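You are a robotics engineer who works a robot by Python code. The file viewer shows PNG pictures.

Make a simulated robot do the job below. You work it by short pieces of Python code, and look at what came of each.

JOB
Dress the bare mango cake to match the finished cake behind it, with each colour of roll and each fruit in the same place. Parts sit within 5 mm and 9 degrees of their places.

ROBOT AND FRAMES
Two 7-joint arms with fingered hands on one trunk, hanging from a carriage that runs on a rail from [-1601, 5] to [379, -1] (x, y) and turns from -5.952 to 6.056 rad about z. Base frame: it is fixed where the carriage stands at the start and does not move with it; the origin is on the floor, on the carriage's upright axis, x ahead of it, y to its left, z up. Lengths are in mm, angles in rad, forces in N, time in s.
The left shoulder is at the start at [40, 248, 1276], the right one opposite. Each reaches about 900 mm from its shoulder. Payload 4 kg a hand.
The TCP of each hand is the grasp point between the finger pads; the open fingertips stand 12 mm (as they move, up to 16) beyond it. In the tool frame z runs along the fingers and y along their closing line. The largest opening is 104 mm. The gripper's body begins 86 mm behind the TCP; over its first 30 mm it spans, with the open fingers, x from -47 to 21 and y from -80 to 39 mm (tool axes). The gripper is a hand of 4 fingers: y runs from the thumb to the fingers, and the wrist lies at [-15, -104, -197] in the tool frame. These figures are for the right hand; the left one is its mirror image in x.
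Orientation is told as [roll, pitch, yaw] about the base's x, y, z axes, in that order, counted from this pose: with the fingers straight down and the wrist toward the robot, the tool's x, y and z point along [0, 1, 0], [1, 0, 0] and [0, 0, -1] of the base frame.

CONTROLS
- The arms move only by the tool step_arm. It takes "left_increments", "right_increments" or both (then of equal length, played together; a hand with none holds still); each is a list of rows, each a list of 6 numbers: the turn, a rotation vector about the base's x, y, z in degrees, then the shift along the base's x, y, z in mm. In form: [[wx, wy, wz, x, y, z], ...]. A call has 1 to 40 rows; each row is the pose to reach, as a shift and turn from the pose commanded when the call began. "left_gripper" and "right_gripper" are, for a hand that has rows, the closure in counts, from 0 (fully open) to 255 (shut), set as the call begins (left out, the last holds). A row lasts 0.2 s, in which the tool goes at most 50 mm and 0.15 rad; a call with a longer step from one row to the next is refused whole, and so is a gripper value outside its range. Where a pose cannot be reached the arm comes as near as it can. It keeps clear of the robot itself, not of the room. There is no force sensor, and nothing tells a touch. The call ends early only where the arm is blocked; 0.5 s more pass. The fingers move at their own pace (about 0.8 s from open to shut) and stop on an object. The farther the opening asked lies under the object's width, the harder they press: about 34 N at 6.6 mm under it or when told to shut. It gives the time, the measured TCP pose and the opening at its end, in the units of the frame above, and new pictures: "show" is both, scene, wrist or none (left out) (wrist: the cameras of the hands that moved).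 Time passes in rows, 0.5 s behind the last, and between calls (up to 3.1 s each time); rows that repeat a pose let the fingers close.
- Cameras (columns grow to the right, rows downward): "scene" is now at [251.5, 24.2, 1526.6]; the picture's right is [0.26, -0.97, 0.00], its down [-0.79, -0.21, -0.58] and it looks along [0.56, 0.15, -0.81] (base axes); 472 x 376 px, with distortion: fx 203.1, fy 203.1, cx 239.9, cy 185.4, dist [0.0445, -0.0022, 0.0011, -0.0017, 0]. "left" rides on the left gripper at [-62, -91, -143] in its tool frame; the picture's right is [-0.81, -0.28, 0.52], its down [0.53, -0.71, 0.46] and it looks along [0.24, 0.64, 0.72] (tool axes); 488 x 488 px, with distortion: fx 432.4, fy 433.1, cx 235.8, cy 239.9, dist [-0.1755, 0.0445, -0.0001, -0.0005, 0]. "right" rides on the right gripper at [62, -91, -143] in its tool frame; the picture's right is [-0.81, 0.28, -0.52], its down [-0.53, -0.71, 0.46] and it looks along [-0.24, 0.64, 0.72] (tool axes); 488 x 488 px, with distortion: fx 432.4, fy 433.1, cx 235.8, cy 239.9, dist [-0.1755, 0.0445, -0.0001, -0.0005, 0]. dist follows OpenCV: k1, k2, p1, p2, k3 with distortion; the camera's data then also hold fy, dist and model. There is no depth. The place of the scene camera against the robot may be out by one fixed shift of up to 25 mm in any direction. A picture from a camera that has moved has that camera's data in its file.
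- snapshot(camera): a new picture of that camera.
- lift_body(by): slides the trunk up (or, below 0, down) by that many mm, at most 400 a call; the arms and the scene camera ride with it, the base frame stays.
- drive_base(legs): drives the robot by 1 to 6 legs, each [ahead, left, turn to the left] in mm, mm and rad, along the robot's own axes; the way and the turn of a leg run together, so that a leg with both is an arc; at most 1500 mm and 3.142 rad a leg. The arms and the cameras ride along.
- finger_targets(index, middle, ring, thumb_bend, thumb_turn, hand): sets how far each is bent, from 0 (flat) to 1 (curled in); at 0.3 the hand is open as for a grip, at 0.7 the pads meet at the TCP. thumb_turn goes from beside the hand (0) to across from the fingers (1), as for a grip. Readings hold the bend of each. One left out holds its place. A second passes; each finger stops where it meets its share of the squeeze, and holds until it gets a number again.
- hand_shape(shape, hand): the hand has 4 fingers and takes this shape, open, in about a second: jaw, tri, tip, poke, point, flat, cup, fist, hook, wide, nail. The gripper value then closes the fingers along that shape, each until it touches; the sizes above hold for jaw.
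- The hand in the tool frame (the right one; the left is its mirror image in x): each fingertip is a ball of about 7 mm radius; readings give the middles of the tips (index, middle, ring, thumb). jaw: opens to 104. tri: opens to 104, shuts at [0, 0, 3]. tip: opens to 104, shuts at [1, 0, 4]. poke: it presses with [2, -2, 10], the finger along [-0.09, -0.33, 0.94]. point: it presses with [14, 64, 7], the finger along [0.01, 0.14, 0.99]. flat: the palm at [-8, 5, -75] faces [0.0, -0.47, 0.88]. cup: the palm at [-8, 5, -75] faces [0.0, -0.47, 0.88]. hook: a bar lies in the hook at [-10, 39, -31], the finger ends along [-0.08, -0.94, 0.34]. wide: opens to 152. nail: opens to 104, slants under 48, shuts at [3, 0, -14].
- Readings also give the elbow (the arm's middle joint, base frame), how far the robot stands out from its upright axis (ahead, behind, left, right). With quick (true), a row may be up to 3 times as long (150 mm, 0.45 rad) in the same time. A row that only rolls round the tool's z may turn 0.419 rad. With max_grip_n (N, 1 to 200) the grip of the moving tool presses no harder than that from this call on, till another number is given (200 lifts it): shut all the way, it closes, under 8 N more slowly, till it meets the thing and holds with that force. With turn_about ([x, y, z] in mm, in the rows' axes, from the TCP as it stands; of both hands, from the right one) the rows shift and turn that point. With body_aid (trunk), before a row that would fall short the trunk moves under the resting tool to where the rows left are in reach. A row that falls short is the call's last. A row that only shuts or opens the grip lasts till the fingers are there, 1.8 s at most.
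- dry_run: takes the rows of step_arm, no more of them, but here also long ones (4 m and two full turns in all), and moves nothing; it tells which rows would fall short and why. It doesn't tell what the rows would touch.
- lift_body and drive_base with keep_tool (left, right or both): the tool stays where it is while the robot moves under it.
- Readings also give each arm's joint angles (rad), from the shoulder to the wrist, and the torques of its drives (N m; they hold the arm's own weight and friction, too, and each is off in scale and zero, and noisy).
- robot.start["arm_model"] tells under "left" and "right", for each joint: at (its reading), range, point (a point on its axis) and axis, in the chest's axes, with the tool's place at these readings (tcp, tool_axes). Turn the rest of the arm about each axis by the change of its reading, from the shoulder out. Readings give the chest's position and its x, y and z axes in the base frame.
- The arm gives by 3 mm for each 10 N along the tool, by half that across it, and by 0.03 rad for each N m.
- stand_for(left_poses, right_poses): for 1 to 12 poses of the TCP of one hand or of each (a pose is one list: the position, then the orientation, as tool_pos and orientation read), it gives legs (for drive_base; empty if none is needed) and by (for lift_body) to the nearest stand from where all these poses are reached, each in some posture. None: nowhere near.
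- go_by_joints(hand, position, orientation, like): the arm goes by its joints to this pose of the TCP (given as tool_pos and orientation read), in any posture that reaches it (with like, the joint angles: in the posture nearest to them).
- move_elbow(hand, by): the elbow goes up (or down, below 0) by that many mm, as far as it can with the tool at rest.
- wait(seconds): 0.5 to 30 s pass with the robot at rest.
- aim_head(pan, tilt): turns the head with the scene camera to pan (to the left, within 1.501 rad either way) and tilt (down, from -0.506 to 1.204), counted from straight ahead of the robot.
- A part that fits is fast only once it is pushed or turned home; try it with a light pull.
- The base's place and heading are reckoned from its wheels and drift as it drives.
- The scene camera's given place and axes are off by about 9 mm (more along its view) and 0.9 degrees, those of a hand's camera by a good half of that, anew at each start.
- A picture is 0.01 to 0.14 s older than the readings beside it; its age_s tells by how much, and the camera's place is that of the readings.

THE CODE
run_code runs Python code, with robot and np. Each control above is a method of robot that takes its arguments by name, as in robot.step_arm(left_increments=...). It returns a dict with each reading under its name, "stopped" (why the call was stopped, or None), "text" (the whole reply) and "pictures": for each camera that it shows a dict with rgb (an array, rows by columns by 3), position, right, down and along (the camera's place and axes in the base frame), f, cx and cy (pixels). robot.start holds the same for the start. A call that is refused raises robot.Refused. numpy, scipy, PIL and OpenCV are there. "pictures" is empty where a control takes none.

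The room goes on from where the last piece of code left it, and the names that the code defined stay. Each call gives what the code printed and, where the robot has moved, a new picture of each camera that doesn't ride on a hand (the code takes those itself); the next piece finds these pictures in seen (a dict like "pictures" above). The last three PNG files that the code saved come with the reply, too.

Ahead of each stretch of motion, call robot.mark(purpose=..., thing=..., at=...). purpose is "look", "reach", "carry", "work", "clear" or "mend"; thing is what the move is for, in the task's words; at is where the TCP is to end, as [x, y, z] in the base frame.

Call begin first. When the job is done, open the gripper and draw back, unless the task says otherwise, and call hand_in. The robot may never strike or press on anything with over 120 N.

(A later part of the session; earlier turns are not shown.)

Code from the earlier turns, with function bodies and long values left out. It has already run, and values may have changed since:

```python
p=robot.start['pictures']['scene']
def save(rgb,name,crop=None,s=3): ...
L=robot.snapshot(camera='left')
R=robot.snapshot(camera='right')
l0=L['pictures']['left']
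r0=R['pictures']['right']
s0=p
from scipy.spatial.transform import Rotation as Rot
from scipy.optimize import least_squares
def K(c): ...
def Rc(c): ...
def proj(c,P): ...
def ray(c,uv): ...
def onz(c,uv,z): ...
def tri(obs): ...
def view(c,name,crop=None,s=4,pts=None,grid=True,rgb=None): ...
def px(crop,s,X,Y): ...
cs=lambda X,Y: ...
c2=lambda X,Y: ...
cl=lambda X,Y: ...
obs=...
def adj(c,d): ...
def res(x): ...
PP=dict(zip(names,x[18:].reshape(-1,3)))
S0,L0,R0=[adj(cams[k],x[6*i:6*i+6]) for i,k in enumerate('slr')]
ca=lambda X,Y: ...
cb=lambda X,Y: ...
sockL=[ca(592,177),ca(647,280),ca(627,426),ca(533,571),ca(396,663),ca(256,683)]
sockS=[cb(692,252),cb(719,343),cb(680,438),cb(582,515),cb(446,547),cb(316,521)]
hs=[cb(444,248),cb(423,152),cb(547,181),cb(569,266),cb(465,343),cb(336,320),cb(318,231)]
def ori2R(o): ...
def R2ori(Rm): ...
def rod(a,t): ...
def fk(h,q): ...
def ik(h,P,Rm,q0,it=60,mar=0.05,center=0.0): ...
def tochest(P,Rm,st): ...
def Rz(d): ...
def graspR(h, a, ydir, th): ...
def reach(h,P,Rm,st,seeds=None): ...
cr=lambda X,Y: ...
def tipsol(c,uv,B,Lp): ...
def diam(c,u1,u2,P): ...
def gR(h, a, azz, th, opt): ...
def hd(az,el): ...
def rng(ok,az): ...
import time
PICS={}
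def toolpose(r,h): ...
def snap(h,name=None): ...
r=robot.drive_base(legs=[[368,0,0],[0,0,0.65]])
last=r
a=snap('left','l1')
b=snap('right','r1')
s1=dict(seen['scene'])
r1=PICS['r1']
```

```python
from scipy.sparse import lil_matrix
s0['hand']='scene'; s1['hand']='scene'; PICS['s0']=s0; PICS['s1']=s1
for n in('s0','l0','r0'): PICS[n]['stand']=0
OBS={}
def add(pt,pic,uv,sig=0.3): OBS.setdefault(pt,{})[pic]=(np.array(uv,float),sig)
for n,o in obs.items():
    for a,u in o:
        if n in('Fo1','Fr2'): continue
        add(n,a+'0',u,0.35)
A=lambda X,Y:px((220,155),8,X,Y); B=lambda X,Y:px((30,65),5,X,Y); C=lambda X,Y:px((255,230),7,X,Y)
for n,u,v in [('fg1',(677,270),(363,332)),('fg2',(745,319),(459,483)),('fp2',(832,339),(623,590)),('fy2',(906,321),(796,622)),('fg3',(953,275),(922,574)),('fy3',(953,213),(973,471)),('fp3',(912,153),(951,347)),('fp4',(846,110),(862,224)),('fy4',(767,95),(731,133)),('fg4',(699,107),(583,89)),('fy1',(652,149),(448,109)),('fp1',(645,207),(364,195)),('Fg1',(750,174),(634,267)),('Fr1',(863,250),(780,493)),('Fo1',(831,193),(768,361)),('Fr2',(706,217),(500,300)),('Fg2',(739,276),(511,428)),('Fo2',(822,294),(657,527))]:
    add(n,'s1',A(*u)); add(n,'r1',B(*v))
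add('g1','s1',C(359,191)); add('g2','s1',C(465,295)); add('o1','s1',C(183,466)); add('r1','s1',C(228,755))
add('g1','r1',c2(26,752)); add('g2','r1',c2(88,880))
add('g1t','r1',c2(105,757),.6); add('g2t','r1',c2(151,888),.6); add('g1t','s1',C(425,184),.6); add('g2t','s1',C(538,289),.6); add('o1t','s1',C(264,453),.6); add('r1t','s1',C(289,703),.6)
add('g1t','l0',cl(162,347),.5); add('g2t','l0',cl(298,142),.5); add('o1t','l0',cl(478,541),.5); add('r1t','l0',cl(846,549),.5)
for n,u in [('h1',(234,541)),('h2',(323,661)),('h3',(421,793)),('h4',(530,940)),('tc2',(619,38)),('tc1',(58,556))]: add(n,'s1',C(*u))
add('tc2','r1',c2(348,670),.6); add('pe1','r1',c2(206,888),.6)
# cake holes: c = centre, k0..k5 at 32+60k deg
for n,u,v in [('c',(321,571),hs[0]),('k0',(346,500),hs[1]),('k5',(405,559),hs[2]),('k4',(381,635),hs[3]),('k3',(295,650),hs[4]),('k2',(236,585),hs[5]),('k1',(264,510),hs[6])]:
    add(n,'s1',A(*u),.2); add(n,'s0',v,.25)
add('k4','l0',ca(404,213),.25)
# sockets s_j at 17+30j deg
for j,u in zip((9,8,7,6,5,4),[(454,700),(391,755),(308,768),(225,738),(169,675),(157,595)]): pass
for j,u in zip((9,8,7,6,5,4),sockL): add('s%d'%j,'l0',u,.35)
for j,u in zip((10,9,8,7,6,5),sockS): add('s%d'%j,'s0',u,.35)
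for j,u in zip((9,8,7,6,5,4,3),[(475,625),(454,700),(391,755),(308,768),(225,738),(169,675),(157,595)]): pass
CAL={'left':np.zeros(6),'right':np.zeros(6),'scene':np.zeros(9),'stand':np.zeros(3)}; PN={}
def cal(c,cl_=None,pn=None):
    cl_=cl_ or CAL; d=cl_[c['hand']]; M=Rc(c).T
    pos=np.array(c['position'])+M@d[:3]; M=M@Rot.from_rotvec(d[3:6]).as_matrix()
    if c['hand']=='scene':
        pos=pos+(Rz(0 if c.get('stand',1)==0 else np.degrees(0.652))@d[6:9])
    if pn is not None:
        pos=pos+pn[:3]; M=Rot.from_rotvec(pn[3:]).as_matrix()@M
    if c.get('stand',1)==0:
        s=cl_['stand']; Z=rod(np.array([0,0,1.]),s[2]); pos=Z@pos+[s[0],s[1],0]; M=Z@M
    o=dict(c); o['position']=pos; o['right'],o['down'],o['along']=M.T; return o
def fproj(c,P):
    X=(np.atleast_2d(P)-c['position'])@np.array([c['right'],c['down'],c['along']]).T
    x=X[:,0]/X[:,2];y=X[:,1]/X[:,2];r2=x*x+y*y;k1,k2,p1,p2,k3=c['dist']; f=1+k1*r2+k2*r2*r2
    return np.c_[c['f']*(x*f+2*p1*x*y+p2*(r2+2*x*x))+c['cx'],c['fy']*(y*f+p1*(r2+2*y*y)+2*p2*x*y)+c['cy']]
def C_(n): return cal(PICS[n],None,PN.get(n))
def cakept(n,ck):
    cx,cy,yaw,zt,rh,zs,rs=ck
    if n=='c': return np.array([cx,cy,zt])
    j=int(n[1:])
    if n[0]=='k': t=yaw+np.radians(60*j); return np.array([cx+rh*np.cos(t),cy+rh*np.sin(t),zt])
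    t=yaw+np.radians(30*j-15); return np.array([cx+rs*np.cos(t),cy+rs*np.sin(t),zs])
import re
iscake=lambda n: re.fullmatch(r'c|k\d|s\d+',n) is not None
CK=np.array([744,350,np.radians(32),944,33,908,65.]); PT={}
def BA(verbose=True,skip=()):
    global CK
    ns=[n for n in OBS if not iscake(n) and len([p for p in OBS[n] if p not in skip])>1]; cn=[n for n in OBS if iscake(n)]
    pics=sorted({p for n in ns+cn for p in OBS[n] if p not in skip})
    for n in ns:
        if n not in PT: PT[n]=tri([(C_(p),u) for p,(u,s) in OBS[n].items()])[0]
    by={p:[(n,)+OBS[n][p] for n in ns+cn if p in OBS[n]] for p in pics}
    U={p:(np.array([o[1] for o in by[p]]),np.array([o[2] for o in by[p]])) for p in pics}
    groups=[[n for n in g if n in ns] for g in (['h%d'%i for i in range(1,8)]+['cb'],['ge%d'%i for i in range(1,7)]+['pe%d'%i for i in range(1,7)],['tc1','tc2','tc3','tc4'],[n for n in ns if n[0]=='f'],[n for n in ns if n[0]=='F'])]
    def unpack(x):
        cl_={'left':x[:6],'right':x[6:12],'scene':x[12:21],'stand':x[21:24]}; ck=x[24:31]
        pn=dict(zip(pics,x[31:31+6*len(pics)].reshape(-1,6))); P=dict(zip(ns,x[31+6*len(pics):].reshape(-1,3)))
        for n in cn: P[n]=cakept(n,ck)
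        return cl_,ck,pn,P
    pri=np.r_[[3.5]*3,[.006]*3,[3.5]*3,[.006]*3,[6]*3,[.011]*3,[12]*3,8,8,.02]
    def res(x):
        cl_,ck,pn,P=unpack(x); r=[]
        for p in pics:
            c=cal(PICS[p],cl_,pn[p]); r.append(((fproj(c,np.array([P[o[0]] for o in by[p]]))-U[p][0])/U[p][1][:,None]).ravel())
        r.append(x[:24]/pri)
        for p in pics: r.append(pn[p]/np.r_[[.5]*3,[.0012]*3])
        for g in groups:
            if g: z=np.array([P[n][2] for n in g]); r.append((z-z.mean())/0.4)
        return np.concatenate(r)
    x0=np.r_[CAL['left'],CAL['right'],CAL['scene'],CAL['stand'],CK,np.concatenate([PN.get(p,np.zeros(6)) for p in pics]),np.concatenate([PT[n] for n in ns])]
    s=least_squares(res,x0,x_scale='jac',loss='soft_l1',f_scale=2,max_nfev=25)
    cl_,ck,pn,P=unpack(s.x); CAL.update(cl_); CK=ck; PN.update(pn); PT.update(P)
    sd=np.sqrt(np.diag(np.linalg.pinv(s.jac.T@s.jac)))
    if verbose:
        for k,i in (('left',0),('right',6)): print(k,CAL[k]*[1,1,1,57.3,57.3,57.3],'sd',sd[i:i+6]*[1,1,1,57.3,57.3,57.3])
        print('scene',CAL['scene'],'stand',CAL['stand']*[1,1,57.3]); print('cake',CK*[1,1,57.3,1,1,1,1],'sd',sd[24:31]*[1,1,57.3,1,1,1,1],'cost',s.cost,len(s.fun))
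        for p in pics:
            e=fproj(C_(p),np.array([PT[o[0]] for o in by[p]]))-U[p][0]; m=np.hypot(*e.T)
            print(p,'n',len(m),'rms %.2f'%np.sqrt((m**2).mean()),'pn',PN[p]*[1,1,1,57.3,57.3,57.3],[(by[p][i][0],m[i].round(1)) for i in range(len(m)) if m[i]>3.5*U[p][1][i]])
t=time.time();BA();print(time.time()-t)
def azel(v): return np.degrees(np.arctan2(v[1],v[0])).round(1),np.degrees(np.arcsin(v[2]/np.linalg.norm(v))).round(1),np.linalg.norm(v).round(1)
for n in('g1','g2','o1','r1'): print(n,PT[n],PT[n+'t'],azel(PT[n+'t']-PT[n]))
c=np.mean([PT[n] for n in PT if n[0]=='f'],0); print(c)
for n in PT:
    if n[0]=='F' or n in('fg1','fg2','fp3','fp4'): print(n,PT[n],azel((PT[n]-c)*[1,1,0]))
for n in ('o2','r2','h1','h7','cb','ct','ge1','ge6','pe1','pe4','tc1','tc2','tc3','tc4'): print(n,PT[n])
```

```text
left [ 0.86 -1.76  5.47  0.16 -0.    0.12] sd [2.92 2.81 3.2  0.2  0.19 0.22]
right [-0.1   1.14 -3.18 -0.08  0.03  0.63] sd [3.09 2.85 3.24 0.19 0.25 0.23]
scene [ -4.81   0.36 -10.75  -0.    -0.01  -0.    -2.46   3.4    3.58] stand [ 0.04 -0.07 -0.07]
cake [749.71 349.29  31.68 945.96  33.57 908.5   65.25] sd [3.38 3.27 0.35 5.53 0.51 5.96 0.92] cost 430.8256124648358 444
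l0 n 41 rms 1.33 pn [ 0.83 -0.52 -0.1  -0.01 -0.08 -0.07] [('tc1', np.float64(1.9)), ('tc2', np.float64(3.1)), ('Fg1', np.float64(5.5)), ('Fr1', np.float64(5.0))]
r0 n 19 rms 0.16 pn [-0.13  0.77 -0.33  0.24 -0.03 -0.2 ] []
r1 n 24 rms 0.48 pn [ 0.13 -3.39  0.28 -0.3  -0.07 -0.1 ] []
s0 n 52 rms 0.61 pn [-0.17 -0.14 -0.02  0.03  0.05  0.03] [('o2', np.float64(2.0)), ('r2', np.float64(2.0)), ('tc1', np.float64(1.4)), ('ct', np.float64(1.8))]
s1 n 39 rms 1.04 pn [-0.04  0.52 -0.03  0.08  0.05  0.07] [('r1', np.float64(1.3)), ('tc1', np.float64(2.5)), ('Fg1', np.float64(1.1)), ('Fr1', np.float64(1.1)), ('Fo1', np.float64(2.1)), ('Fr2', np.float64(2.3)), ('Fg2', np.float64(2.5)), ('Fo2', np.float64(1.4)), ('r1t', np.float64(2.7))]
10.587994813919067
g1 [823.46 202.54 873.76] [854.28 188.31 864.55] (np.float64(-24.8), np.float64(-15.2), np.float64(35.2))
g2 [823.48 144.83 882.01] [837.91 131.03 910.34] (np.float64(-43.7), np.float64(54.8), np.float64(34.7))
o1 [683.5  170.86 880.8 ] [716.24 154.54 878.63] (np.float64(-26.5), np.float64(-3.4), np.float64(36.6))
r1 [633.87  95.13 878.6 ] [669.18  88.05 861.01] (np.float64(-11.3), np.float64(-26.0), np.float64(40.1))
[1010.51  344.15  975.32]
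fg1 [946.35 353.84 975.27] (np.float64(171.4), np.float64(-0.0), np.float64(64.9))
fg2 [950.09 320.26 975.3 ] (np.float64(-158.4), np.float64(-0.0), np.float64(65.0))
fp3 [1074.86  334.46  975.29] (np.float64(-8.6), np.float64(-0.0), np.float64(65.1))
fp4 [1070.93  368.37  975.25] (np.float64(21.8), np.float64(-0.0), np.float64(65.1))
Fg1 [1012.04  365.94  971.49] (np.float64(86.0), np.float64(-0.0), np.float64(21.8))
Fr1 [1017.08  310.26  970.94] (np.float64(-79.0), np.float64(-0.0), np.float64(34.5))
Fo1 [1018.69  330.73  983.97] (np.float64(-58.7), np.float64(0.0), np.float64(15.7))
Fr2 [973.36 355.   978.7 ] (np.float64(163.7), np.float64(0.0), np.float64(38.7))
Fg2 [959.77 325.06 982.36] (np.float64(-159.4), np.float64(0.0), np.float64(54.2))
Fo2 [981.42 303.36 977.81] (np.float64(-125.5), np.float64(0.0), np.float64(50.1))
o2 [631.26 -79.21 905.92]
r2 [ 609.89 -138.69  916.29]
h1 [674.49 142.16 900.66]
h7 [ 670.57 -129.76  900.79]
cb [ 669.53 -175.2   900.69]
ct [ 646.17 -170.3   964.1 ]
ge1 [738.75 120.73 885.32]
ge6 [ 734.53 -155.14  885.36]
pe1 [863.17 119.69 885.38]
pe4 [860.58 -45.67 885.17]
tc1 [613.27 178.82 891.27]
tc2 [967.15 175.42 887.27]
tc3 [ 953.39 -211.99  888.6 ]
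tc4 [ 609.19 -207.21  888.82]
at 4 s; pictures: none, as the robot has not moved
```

```python
def BA(verbose=True,skip=(),iters=12):
    global CK,COV
    ns=[n for n in OBS if not iscake(n) and len([p for p in OBS[n] if p not in skip])>1]; cn=[n for n in OBS if iscake(n)]
    pics=sorted({p for n in ns+cn for p in OBS[n] if p not in skip})
    for n in ns:
        if n not in PT: PT[n]=tri([(C_(p),u) for p,(u,s) in OBS[n].items()])[0]
    by={p:[(n,)+OBS[n][p] for n in ns+cn if p in OBS[n]] for p in pics}
    U={p:(np.array([o[1] for o in by[p]]),np.array([o[2] for o in by[p]])) for p in pics}
    groups=[[n for n in g if n in ns] for g in (['h%d'%i for i in range(1,8)]+['cb'],['ge%d'%i for i in range(1,7)]+['pe%d'%i for i in range(1,7)],['tc1','tc2','tc3','tc4'],[n for n in ns if n[0]=='f'],[n for n in ns if n[0]=='F'])]
    o0=31+6*len(pics); ix={n:o0+3*i for i,n in enumerate(ns)}
    pri=np.r_[[3.5]*3,[.006]*3,[3.5]*3,[.006]*3,[6]*3,[.011]*3,[12]*3,8,8,.02]
    x=np.r_[CAL['left'],CAL['right'],CAL['scene'],CAL['stand'],CK,np.concatenate([PN.get(p,np.zeros(6)) for p in pics]),np.concatenate([PT[n] for n in ns])]
    getcl=lambda x:{'left':x[:6],'right':x[6:12],'scene':x[12:21],'stand':x[21:24]}
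    def rp(x,k,p):
        c=cal(PICS[p],getcl(x),x[31+6*k:37+6*k]); P=np.array([x[ix[o[0]]:ix[o[0]]+3] if o[0] in ix else cakept(o[0],x[24:31]) for o in by[p]])
        return ((fproj(c,P)-U[p][0])/U[p][1][:,None]).ravel()
    N=len(x)
    for it in range(iters):
        Js=[];rs=[]
        for k,p in enumerate(pics):
            r=rp(x,k,p); J=np.zeros((len(r),N))
            cols=list({'left':range(0,6),'right':range(6,12),'scene':range(12,21)}[PICS[p]['hand']])+list(range(21,31))+list(range(31+6*k,37+6*k))
            for j in cols:
                y=x.copy();y[j]+=1e-5;J[:,j]=(rp(y,k,p)-r)/1e-5
            for a in range(3):
                y=x.copy(); y[o0+a::3]+=1e-4; d=(rp(y,k,p)-r)/1e-4
                for i,o in enumerate(by[p]):
                    if o[0] in ix: J[2*i:2*i+2,ix[o[0]]+a]=d[2*i:2*i+2]
            m=np.repeat(np.hypot(r[::2],r[1::2]),2); w=np.sqrt(np.minimum(1,2.5/np.maximum(m,1e-9))) if it>2 else np.ones(len(r))
            Js.append(J*w[:,None]);rs.append(r*w)
        sg=np.r_[pri,[1e3]*7,np.tile(np.r_[[.5]*3,[.0012]*3],len(pics))]; mu=np.zeros(o0); mu[24:31]=x[24:31]
        J=np.zeros((o0,N)); J[range(o0),range(o0)]=1/sg; Js.append(J); rs.append((x[:o0]-mu)/sg)
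        for g in groups:
            if len(g)>1:
                J=np.zeros((len(g),N)); J[:,[ix[n]+2 for n in g]]=(np.eye(len(g))-1/len(g))/0.4; Js.append(J); rs.append(J@x)
        J=np.vstack(Js); r=np.concatenate(rs); H=J.T@J+1e-7*np.eye(N); dx=-np.linalg.solve(H,J.T@r); x=x+dx
        if it>3 and np.abs(dx).max()<0.02: break
    CAL.update(getcl(x)); CK=x[24:31]
    for k,p in enumerate(pics): PN[p]=x[31+6*k:37+6*k]
    for n in ns: PT[n]=x[ix[n]:ix[n]+3]
    for n in ['c']+['k%d'%i for i in range(6)]+['s%d'%i for i in range(12)]: PT[n]=cakept(n,CK)
    sd=np.sqrt(np.diag(np.linalg.inv(H)))
    if verbose:
        for k,i in (('left',0),('right',6)): print(k,CAL[k]*[1,1,1,57.3,57.3,57.3],'sd',sd[i:i+6]*[1,1,1,57.3,57.3,57.3])
        print('cake',CK*[1,1,57.3,1,1,1,1],'sd',sd[24:31]*[1,1,57.3,1,1,1,1],'chi2 %.0f dof %d'%(r@r,len(r)-N),'stand',CAL['stand']*[1,1,57.3])
        for p in pics:
            e=fproj(C_(p),np.array([PT[o[0]] for o in by[p]]))-U[p][0]; m=np.hypot(*e.T)
            bad=[(by[p][i][0],float(m[i].round(1))) for i in range(len(m)) if m[i]>3.5*U[p][1][i]]
            if verbose>1 or bad or p in list(PICS)[-4:]: print(p,'n',len(m),'rms %.2f'%np.sqrt((m**2).mean()),'pn',PN[p]*[1,1,1,57.3,57.3,57.3],bad)
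def azel(v): return [float(a) for a in (np.degrees(np.arctan2(v[1],v[0])).round(1),np.degrees(np.arcsin(v[2]/np.linalg.norm(v))).round(1),np.linalg.norm(v).round(1))]
PT.update({n:PP[n].copy() for n in PP}); PN.clear()
for k in CAL: CAL[k]=CAL[k]*0
for n in('Fg2','Fo2'): PT[n]=onz(r1,OBS[n]['r1'][0],955)[0]
t=time.time();BA(2);print(time.time()-t)
for n in('g1','g2','o1','r1'): print(n,PT[n],PT[n+'t'],azel(PT[n+'t']-PT[n]))
c=np.mean([PT[n] for n in PT if n[0]=='f'],0); print(c)
for n in PT:
    if n[0]=='F' or n in('fg1','fg2','fp3','fp4'): print(n,PT[n],azel((PT[n]-c)*[1,1,0]))
for n in ('o2','r2','h1','h7','cb','ct','ge1','ge6','pe1','pe4','tc1','tc2','tc3','tc4'): print(n,PT[n])
```

```text
left [ 0.72 -0.86  4.53  0.1   0.03 -0.15] sd [2.86 2.7  2.54 0.18 0.17 0.2 ]
right [ 0.44  0.97 -3.52  0.03 -0.21  0.37] sd [3.03 2.75 2.68 0.17 0.23 0.19]
cake [747.43 352.2   32.21 947.6   33.39 910.24  64.9 ] sd [3.09 2.82 0.31 5.01 0.48 5.42 0.88] chi2 100 dof 237 stand [3.87 0.67 0.03]
l0 n 41 rms 0.26 pn [ 0.07  0.   -0.07 -0.01 -0.    0.  ] []
r0 n 19 rms 0.11 pn [ 0.3   0.6   0.21  0.09 -0.05  0.03] []
r1 n 24 rms 0.21 pn [ 0.08 -0.7  -0.16 -0.09  0.   -0.04] []
s0 n 52 rms 0.21 pn [-0.36 -0.6   0.03 -0.11  0.06 -0.07] []
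s1 n 39 rms 0.22 pn [-0.09  0.69 -0.01  0.12  0.03  0.09] []
0.372697114944458
g1 [821.61 206.45 876.12] [852.27 192.53 867.01] [-24.4, -15.1, 34.9]
g2 [822.02 149.08 884.56] [836.59 135.44 912.54] [-43.1, 54.5, 34.4]
o1 [679.78 174.42 887.67] [708.72 159.08 889.47] [-27.9, 3.1, 32.8]
r1 [630.12 100.15 887.95] [660.57  95.22 876.53] [-9.2, -20.3, 32.9]
[1007.7   349.07  975.91]
fg1 [943.78 358.35 975.88] [171.7, -0.0, 64.6]
fg2 [947.72 324.84 975.91] [-158.0, -0.0, 64.7]
fp3 [1071.76  339.78  975.85] [-8.3, -0.0, 64.7]
fp4 [1067.69  373.6   975.81] [22.2, -0.0, 64.8]
Fg1 [1020.72  380.34  958.47] [67.4, -0.0, 33.9]
Fr1 [1025.98  322.22  958.48] [-55.8, -0.0, 32.5]
Fo1 [1040.37  353.12  958.58] [7.1, -0.0, 32.9]
Fr2 [986.57 375.38 958.49] [128.8, -0.0, 33.7]
Fg2 [974.92 345.66 958.5 ] [-174.1, -0.0, 33.0]
Fo2 [994.47 319.07 958.55] [-113.8, -0.0, 32.8]
o2 [653.5  -72.93 877.62]
r2 [ 637.49 -138.1   878.62]
h1 [675.3  145.36 901.36]
h7 [ 674.98 -126.23  901.33]
cb [ 674.42 -171.69  901.32]
ct [ 678.81 -172.79  931.16]
ge1 [738.66 124.6  887.16]
ge6 [ 738.04 -150.78  887.16]
pe1 [861.93 124.26 887.27]
pe4 [861.57 -40.41 887.06]
tc1 [620.68 181.44 877.76]
tc2 [973.18 181.71 877.94]
tc3 [ 975.16 -208.05  877.91]
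tc4 [ 621.32 -207.44  877.87]
at 4 s; pictures: none, as the robot has not moved
```

```python
from scipy.spatial.transform import Slerp
from scipy.ndimage import gaussian_filter1d
def keep(r):
    global last; last=r; return r
def cur(h): return toolpose(last,h)
def path(wps,vl=40,va=0.13,blend=25,vend=None,acc=0.34):
    # wps: list of (P,R), first = present pose. returns list of (P,R), one per row
    Ps=[];Qs=[]
    for (p0,R0_),(p1,R1_) in zip(wps[:-1],wps[1:]):
        rv=Rot.from_matrix(R1_@R0_.T).as_rotvec(); d=max(np.linalg.norm(np.array(p1)-p0),np.linalg.norm(rv)*vl/va); n=max(2,int(d*2))
        t=np.arange(n)/n; Ps.append(np.array(p0)+t[:,None]*(np.array(p1)-p0)); Qs.append((Rot.from_rotvec(t[:,None]*rv)*Rot.from_matrix(R0_)).as_quat())
    Ps.append([np.array(wps[-1][0],float)]);Qs.append([Rot.from_matrix(wps[-1][1]).as_quat()])
    P=np.vstack(Ps);Q=np.vstack(Qs)
    for i in range(1,len(Q)):
        if Q[i]@Q[i-1]<0: Q[i]*=-1
    if blend and len(wps)>2:
        X=np.c_[P,Q]; k=min(len(X)-1,int(blend*4)); Xp=np.vstack([2*X[0]-X[k:0:-1],X,2*X[-1]-X[-2:-k-2:-1]])
        X=gaussian_filter1d(Xp,min(blend,k/4),axis=0)[k:-k]; P=X[:,:3];Q=X[:,3:]
    Rr=Rot.from_quat(Q); ds=np.maximum(np.linalg.norm(np.diff(P,axis=0),axis=1)/vl,(Rr[1:]*Rr[:-1].inv()).magnitude()/va)+1e-9
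    s=np.r_[0,np.cumsum(ds)]; Ltot=s[-1]; n=1
    while True:
        i=np.arange(n); v=np.minimum(1,np.minimum(acc*(i+1),(vend or acc*0.7)*(n-i)))
        if v.sum()>=Ltot: break
        n+=1
    ss=np.minimum(np.cumsum(v)/v.sum()*Ltot,Ltot); sl=Slerp(s,Rr)
    return [(np.array([np.interp(x,s,P[:,k]) for k in range(3)]),sl(x).as_matrix()) for x in ss]
def rows(start,pl): return [list(np.degrees(Rot.from_matrix(R_@start[1].T).as_rotvec()))+list(p-start[0]) for p,R_ in pl]
def brief(r,hs=('left','right')):
    for h in hs: print(h,np.array(r[h+'_tool_pos']),r[h+'_orientation'],'w',r[h+'_width'],'elbow',r[h+'_elbow'],'q',r[h+'_joint angles'])
    print('t',r['t'],'chest z',r['chest position'][2],'stopped',r['stopped'])
def plan(**kw):
    out={}
    for h in('left','right'):
        if kw.get(h) is not None:
            st=cur(h); out[h+'_increments']=[[float(a) for a in x] for x in rows(st,path([st]+list(kw[h]),**{k:kw[k] for k in('vl','va','blend','vend','acc') if k in kw}))]
    n=max(len(v) for v in out.values())+kw.get('hold',0)
    for k in out: out[k]+= [out[k][-1]]*(n-len(out[k]))
    return out
def dry(**kw):
    a=plan(**kw); r=robot.dry_run(**a); print(len(list(a.values())[0]),'rows:',r['text'][:600]); return r
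def go(lg=None,rg=None,force=None,quiet=False,**kw):
    a=plan(**kw)
    if lg is not None: a['left_gripper']=int(lg)
    if rg is not None: a['right_gripper']=int(rg)
    if force is not None: a['max_grip_n']=force
    r=keep(robot.step_arm(**a)); hs=[h for h in('left','right') if kw.get(h) is not None]
    if not quiet: brief(r,hs)
    for h in hs:
        p,R_=cur(h); e=p-kw[h][-1][0]; ea=np.degrees(Rot.from_matrix(R_@kw[h][-1][1].T).as_rotvec())
        if not quiet or np.linalg.norm(e)>2.5 or r['stopped']: print(' err',h,e,ea,r['stopped'])
    extra=[l for l in r['text'].split('\n') if not re.match(r'(t|left_\w+.*|right_\w+.*|trunk travel.*|robot x.*|stands out|chest .*|head .*):',l)]
    if extra and any(extra): print(' note:',extra)
    return r
CT={'left':np.array([-62,-91,-143.]),'right':np.array([62,-91,-143.])}
def vcam(h,P,R_,ref=None):
    c=C_(ref or ('l1' if h=='left' else 'r1')); p0,R0_=toolpose(c['rd'],h); M=R_@R0_.T; o=dict(c)
    o['position']=np.array(P)+M@(c['position']-p0)
    for k in('right','down','along'): o[k]=M@c[k]
    return o
Robs=ori2R([0,-0.2,np.radians(100)]); Pobs=np.array([925,130,1050.])
c=vcam('right',Pobs,Robs); print(c['position'],fproj(c,[PT['c'],PT['c']+[0,0,50],PT['g1'],PT['g2'],PT['o1'],PT['r1']]),azel(PT['c']-c['position']))
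for z in (1276,1340,1400):
    st=(368.6,0.652,z); print(z)
    for nm,h,P,R_ in [('obs','right',Pobs,Robs),('g1','left',PT['g1'],gR('left',hd(-24,-15),None,47,'B')),('r1','left',PT['r1'],gR('left',hd(-9,-18),None,47,'B')),('pl','left',PT['c']+[0,0,30],gR('left',[0,0,-1],62,47,'B')),('pl25','left',PT['c']+[0,0,30],gR('left',[0,0,-1],25,47,'B'))]:
        o=reach(h,P,R_,st); print(' ',nm,None if o is None else (o[0],Rz(37.4)@o[1][3]+[368.6,0,z]))
c=C_('l1'); p,R_=cur('left'); view(c,'a.png',(140,150,330,488),3,pts=fproj(c,p+np.array(last['left_fingertips'])@R_.T))
```

```text
Traceback (most recent call last):
  File "code14", line 62, in <module>
    c=vcam('right',Pobs,Robs); print(c['position'],fproj(c,[PT['c'],PT['c']+[0,0,50],PT['g1'],PT['g2'],PT['o1'],PT['r1']]),azel(PT['c']-c['position']))
  File "code14", line 57, in vcam
    c=C_(ref or ('l1' if h=='left' else 'r1')); p0,R0_=toolpose(c['rd'],h); M=R_@R0_.T; o=dict(c)
                                                       ~~~~~~~~^^^^^^^^^^^
  File "code10", line 3, in toolpose
    def toolpose(r,h): return np.array(r[h+'_tool_pos'],float),ori2R(r[h+'_orientation'])
                                       ~^^^^^^^^^^^^^^^
KeyError: 'right_tool_pos'
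at 4 s; pictures: none, as the robot has not moved
```

```python
def rdof(r): return {k:v for k,v in r.items() if k not in('pictures','text')}
def snap(h,name=None,n=3):
    cs_=[robot.snapshot(camera=h)['pictures'][h] for _ in range(n)]
    c=dict(cs_[-1]); c['rgb']=np.mean([np.asarray(x['rgb'],float) for x in cs_],0); c['hand']=h; c['rd']=rdof(last)
    if name: PICS[name]=c
    return c
for n in('l1','r1'): PICS[n]['rd']=rdof(last)
for n in ('l0','l1','r0','r1'):
    c=PICS[n]; p,R_=toolpose(c['rd'],c['hand']); print(n,R_.T@(c['position']-p),R_.T@c['along'],R_.T@c['right'])
Robs=ori2R([0,-0.2,np.radians(100)]); Pobs=np.array([925,130,1050.])
c=vcam('right',Pobs,Robs); print(c['position'],fproj(c,[PT['c'],PT['c']+[0,0,50],PT['g1'],PT['g2'],PT['o1'],PT['r1']]),azel(PT['c']-c['position']))
for z in (1276,1340,1400):
    st=(368.6,0.652,z); print(z)
    for nm,h,P,R_ in [('obs','right',Pobs,Robs),('g1','left',PT['g1'],gR('left',hd(-24,-15),None,47,'B')),('r1','left',PT['r1'],gR('left',hd(-9,-18),None,47,'B')),('pl','left',PT['c']+[0,0,30],gR('left',[0,0,-1],62,47,'B')),('pl25','left',PT['c']+[0,0,30],gR('left',[0,0,-1],25,47,'B'))]:
        o=reach(h,P,R_,st); print(' ',nm,None if o is None else (o[0],Rz(37.4)@o[1][3]+[368.6,0,z]))
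c=C_('l1'); p,R_=cur('left'); view(c,'a.png',(140,150,330,488),3,pts=fproj(c,p+np.array(last['left_fingertips'])@R_.T))
c=C_('r1'); p,R_=cur('right'); view(c,'b.png',(150,150,340,488),3,pts=fproj(c,p+np.array(last['right_fingertips'])@R_.T))
```

```text
l0 [ -62.14  -92.26 -142.73] [0.25 0.64 0.72] [-0.81 -0.28  0.52]
l1 [ -63.15  -91.   -144.04] [0.25 0.65 0.72] [-0.81 -0.27  0.52]
r0 [  61.3  -92.1 -142.1] [-0.24  0.65  0.72] [-0.81  0.27 -0.52]
r1 [  61.67  -90.94 -142.16] [-0.24  0.65  0.72] [-0.81  0.28 -0.52]
[ 885.87    0.29 1172.75] [[ 105.08  100.92]
 [ 127.12   58.3 ]
 [  44.65  277.3 ]
 [  -2.45  318.37]
 [-118.01  173.41]
 [-297.4   168.91]] [111.5, -30.8, 440.1]
1276
  obs (array([ 0.4 ,  0.62, -0.08,  1.88,  1.32, -1.51, -0.64]), array([ 770.25, -241.04, 1044.48]))
  g1 (array([ 0.25, -0.04, -0.91,  1.69, -0.42, -1.35,  1.59]), array([351.29, 250.69, 967.75]))
  r1 (array([ 0.05,  0.09, -1.36,  2.05, -0.74, -1.9 ,  1.99]), array([267.66, 235.73, 950.91]))
  pl (array([ 0.56,  0.57, -1.02,  2.14,  0.07, -1.18, -0.19]), array([ 288.88,  443.69, 1040.8 ]))
  pl25 (array([ 0.53,  0.74, -0.83,  2.06,  0.97, -0.79, -1.14]), array([ 242.68,  471.12, 1066.52]))
1340
  obs (array([ 0.3 ,  0.64, -0.13,  1.83,  1.31, -1.37, -0.74]), array([ 752.69, -260.21, 1099.15]))
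  g1 (array([ 0.18, -0.07, -0.87,  1.54, -0.5 , -1.18,  1.63]), array([ 338.43,  232.37, 1026.63]))
  r1 (array([-0.15,  0.08, -1.22,  1.91, -0.87, -1.64,  2.  ]), array([ 220.53,  197.18, 1016.31]))
  pl (array([ 0.45,  0.55, -1.03,  2.03, -0.05, -1.04, -0.16]), array([ 270.89,  424.33, 1085.75]))
  pl25 (array([ 0.51,  0.75, -0.95,  1.95,  0.95, -0.63, -1.19]), array([ 237.3 ,  468.02, 1127.13]))
1400
  obs (array([ 0.24,  0.66, -0.2 ,  1.76,  1.33, -1.24, -0.84]), array([ 741.88, -271.75, 1154.84]))
  g1 (array([ 0.14, -0.11, -0.83,  1.36, -0.59, -1.01,  1.7 ]), array([ 337.54,  216.44, 1086.23]))
  r1 (array([-0.24,  0.05, -1.13,  1.75, -0.94, -1.45,  2.06]), array([ 205.11,  174.34, 1080.61]))
  pl (array([ 0.37,  0.52, -1.04,  1.9 , -0.16, -0.9 , -0.13]), array([ 260.7 ,  404.27, 1130.36]))
  pl25 (array([ 0.54,  0.74, -1.1 ,  1.82,  0.95, -0.46, -1.22]), array([ 243.24,  468.07, 1186.92]))
at 4 s; pictures: a.png, b.png
```

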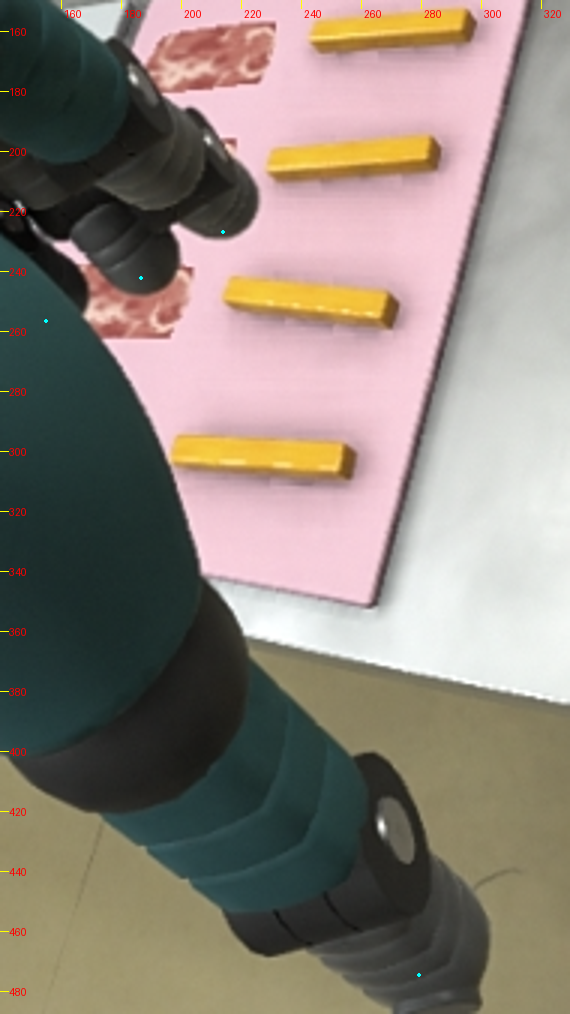

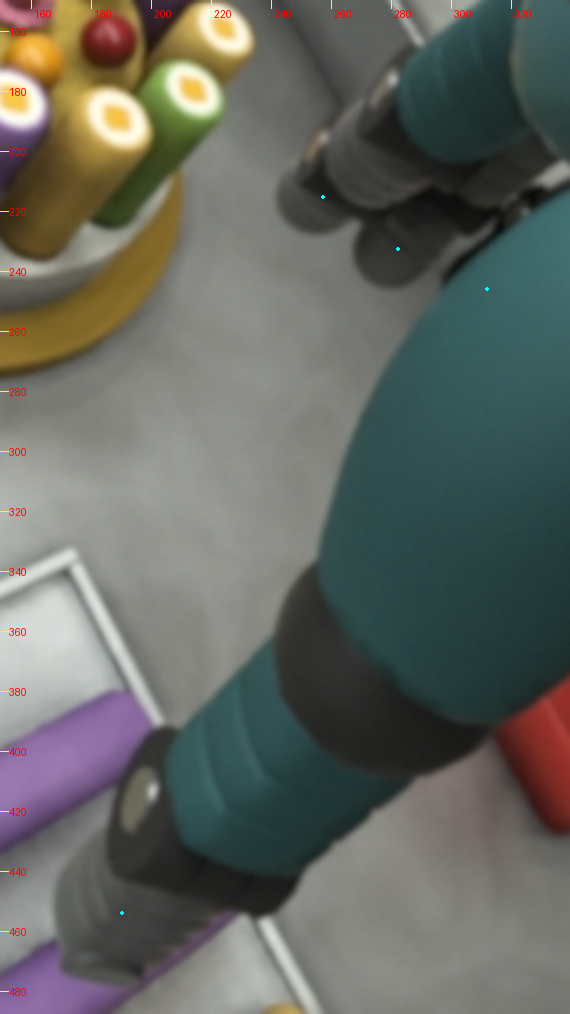

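```python
robot.mark(purpose='reach',thing='green fruit on the table',at=[822,206,885])
keep(robot.lift_body(by=100,keep_tool='both')); brief(last)
keep(robot.hand_shape(shape='tip',hand='left')); print(last['left_fingertips'],last['left_bend'],last['left_width'])
Rg=gR('left',hd(-24.4,-15),None,47,'B'); Pg=PT['g1']
for d in (150,70):
    c=vcam('left',Pg-Rg[:,2]*d,Rg); print(Pg-Rg[:,2]*d,c['position'],fproj(c,[PT[n] for n in('g1','g1t','g2','c','pe1','ge1','o1','tc2','fg2')]).round())
p,R_=cur('left'); Rm=Slerp([0,1],Rot.from_matrix([R_,Rg]))(0.6).as_matrix()
for P in ([660,330,1090],[680,260,1080],[640,230,1080]):
    c=vcam('left',P,Rm); print(P,fproj(c,[PT[n] for n in('g1','g1t','g2','c','pe1','ge1','o1','tc2','fg2')]).round().tolist())
r=dry(left=[(Pg-Rg[:,2]*70,Rg)],right=[(Pobs,Robs)]); print(r.keys())
```

```text
left [ 574.9  490.3 1138. ] [0.001, 0.0, 0.652] w 103.6 elbow [202.7, 420.3, 1121.0] q [0.213, 0.632, -0.113, 2.339, 0.515, -1.737, 0.504]
right [ 873.8  156.4 1115.3] [0.002, 0.0, 0.652] w 103.7 elbow [739.5, -200.9, 1106.6] q [0.368, 0.463, -0.394, 2.203, 0.3, -1.744, 0.581]
t 6.1 chest z 1373.5 stopped None
[[-1.1, 57.9, 3.4], [8.8, -4.0, -46.3], [25.4, -7.7, -51.6], [0.2, -58.9, 1.9]] [0.31, 0.92, 0.92, 0.3, 0.97] 103.8
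[ 757.48  235.54 1008.57] [ 711.8   160.01 1162.48] [[347. 395.]
 [389. 384.]
 [418. 452.]
 [113. 266.]
 [488. 433.]
 [357. 592.]
 [211. 596.]
 [492. 287.]
 [352. 119.]]
[791.68 220.02 937.93] [ 746.01  144.49 1091.84] [[300. 368.]
 [355. 357.]
 [388. 442.]
 [  9. 203.]
 [481. 417.]
 [295. 633.]
 [ 97. 627.]
 [487. 241.]
 [309.  37.]]
[660, 330, 1090] [[531.0, 355.0], [555.0, 337.0], [607.0, 382.0], [330.0, 310.0], [654.0, 352.0], [617.0, 504.0], [508.0, 541.0], [602.0, 235.0], [465.0, 132.0]]
[680, 260, 1080] [[445.0, 333.0], [473.0, 317.0], [514.0, 359.0], [241.0, 286.0], [561.0, 330.0], [505.0, 471.0], [401.0, 507.0], [528.0, 218.0], [384.0, 118.0]]
[640, 230, 1080] [[432.0, 284.0], [458.0, 270.0], [495.0, 304.0], [242.0, 238.0], [539.0, 278.0], [488.0, 402.0], [391.0, 436.0], [510.0, 183.0], [373.0, 89.0]]
13 rows: every row is in reach
left fingertips at the last pose, as now bent (base frame): [[818.0, 272.0, 937.0], [763.0, 229.0, 975.0], [747.0, 232.0, 972.0], [768.0, 166.0, 937.0]]
right fingertips at the last pose, as now bent (base frame): [[910.0, 185.0, 1058.0], [926.0, 189.0, 1058.0], [943.0, 191.0, 1062.0], [936.0, 73.0, 1036.0]]
dict_keys(['stopped', 'text', 'every row is in reach', 'left fingertips at the last pose, as now bent (base frame)', 'right fingertips at the last pose, as now bent (base frame)', 'pictures'])
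at 7 s; pictures: scene
```

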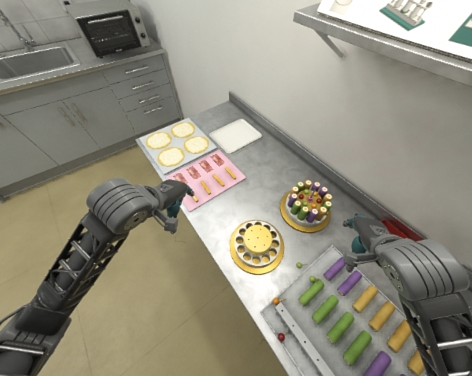

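```python
s2=dict(seen['scene']); s2['hand']='scene'; PICS['s2']=s2
view(s2,'a.png',(280,0,472,90),6)
c=C_('s2'); print(c['position'])
print(tri([(c,(339,57)),(C_('s1'),(357,15))]))
for uv in [(339,57),(294,14),(471,72)]:
    d=ray(c,uv)[0]; print(uv,[ (c['position']+d*(x-c['position'][0])/d[0]).round() for x in (950,1000,1240)])
```

```text
[ 544.99  172.22 1635.92]
(array([1184.45,  531.89, 1348.97]), [array([0.55, 0.12]), array([-0.66, -0.1 ])])
(339, 57) [array([ 950.,  401., 1454.]), array([1000.,  429., 1432.]), array([1240.,  565., 1324.])]
(294, 14) [array([ 950.,  530., 1490.]), array([1000.,  574., 1472.]), array([1240.,  787., 1386.])]
(471, 72) [array([ 950.,  217., 1493.]), array([1000.,  223., 1475.]), array([1240.,  249., 1391.])]
at 7 s; pictures: a.png
```

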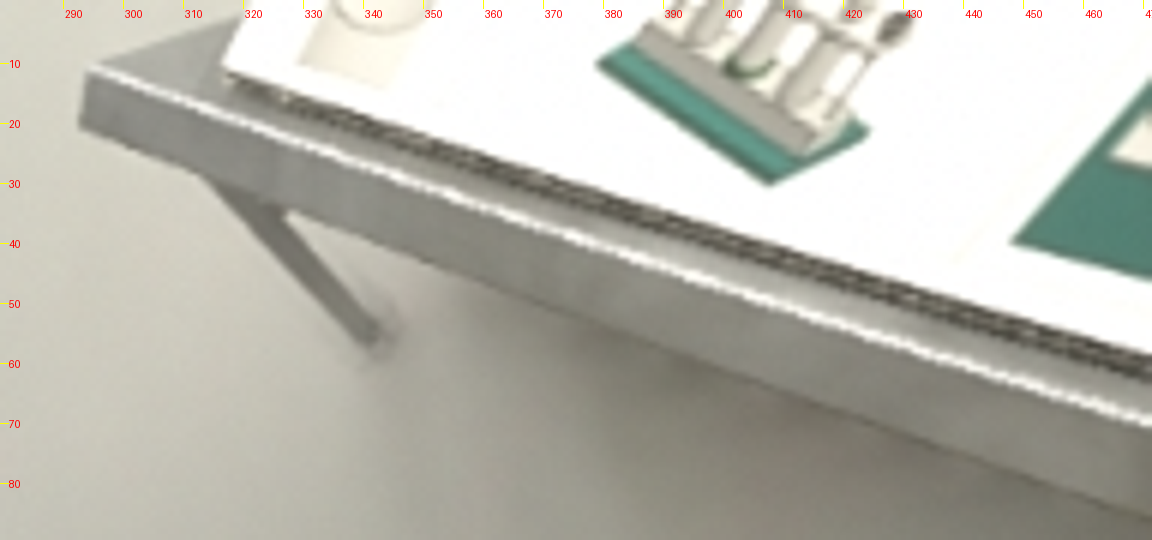

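```python
robot.mark(purpose='reach',thing='green fruit on the table',at=[822,206,885])
go(left=[(np.array([655,275,1085.]),Rm)],right=[(Pobs,Robs)],lg=165)
print(last['left_fingertips'],last['left_bend'])
a=snap('left','l2'); b=snap('right','r2')
view(a,'a.png',None,2.2); view(b,'b.png',None,2.2)
```

```text
left [ 655.5  275.2 1084.9] [-0.295, -0.031, 0.945] w 35.9 elbow [257.6, 306.2, 1058.8] q [0.11, 0.26, -0.735, 2.4, -0.209, -1.742, 1.103]
right [ 926.   130.1 1050.4] [-0.003, -0.198, 1.745] w 103.7 elbow [752.3, -276.5, 1140.0] q [0.272, 0.696, -0.209, 1.792, 1.344, -1.25, -0.784]
t 9.9 chest z 1376.2 stopped None
 err left [ 0.5  0.2 -0.1] [ 0.02 -0.14 -0.19] None
 err right [1.  0.1 0.4] [-0.08 -0.19 -0.05] None
 note: ["left joints allow a turn about the tool's z of: [4.887, -0.524]", "right joints allow a turn about the tool's z of: [2.443, -2.618]"]
[[-0.4, 24.9, 4.2], [9.2, -3.6, -47.1], [25.2, -6.7, -55.1], [-0.5, -26.4, 3.0]] [0.56, 0.93, 0.95, 0.58, 1.0]
at 10 s; pictures: scene, a.png, b.png
```

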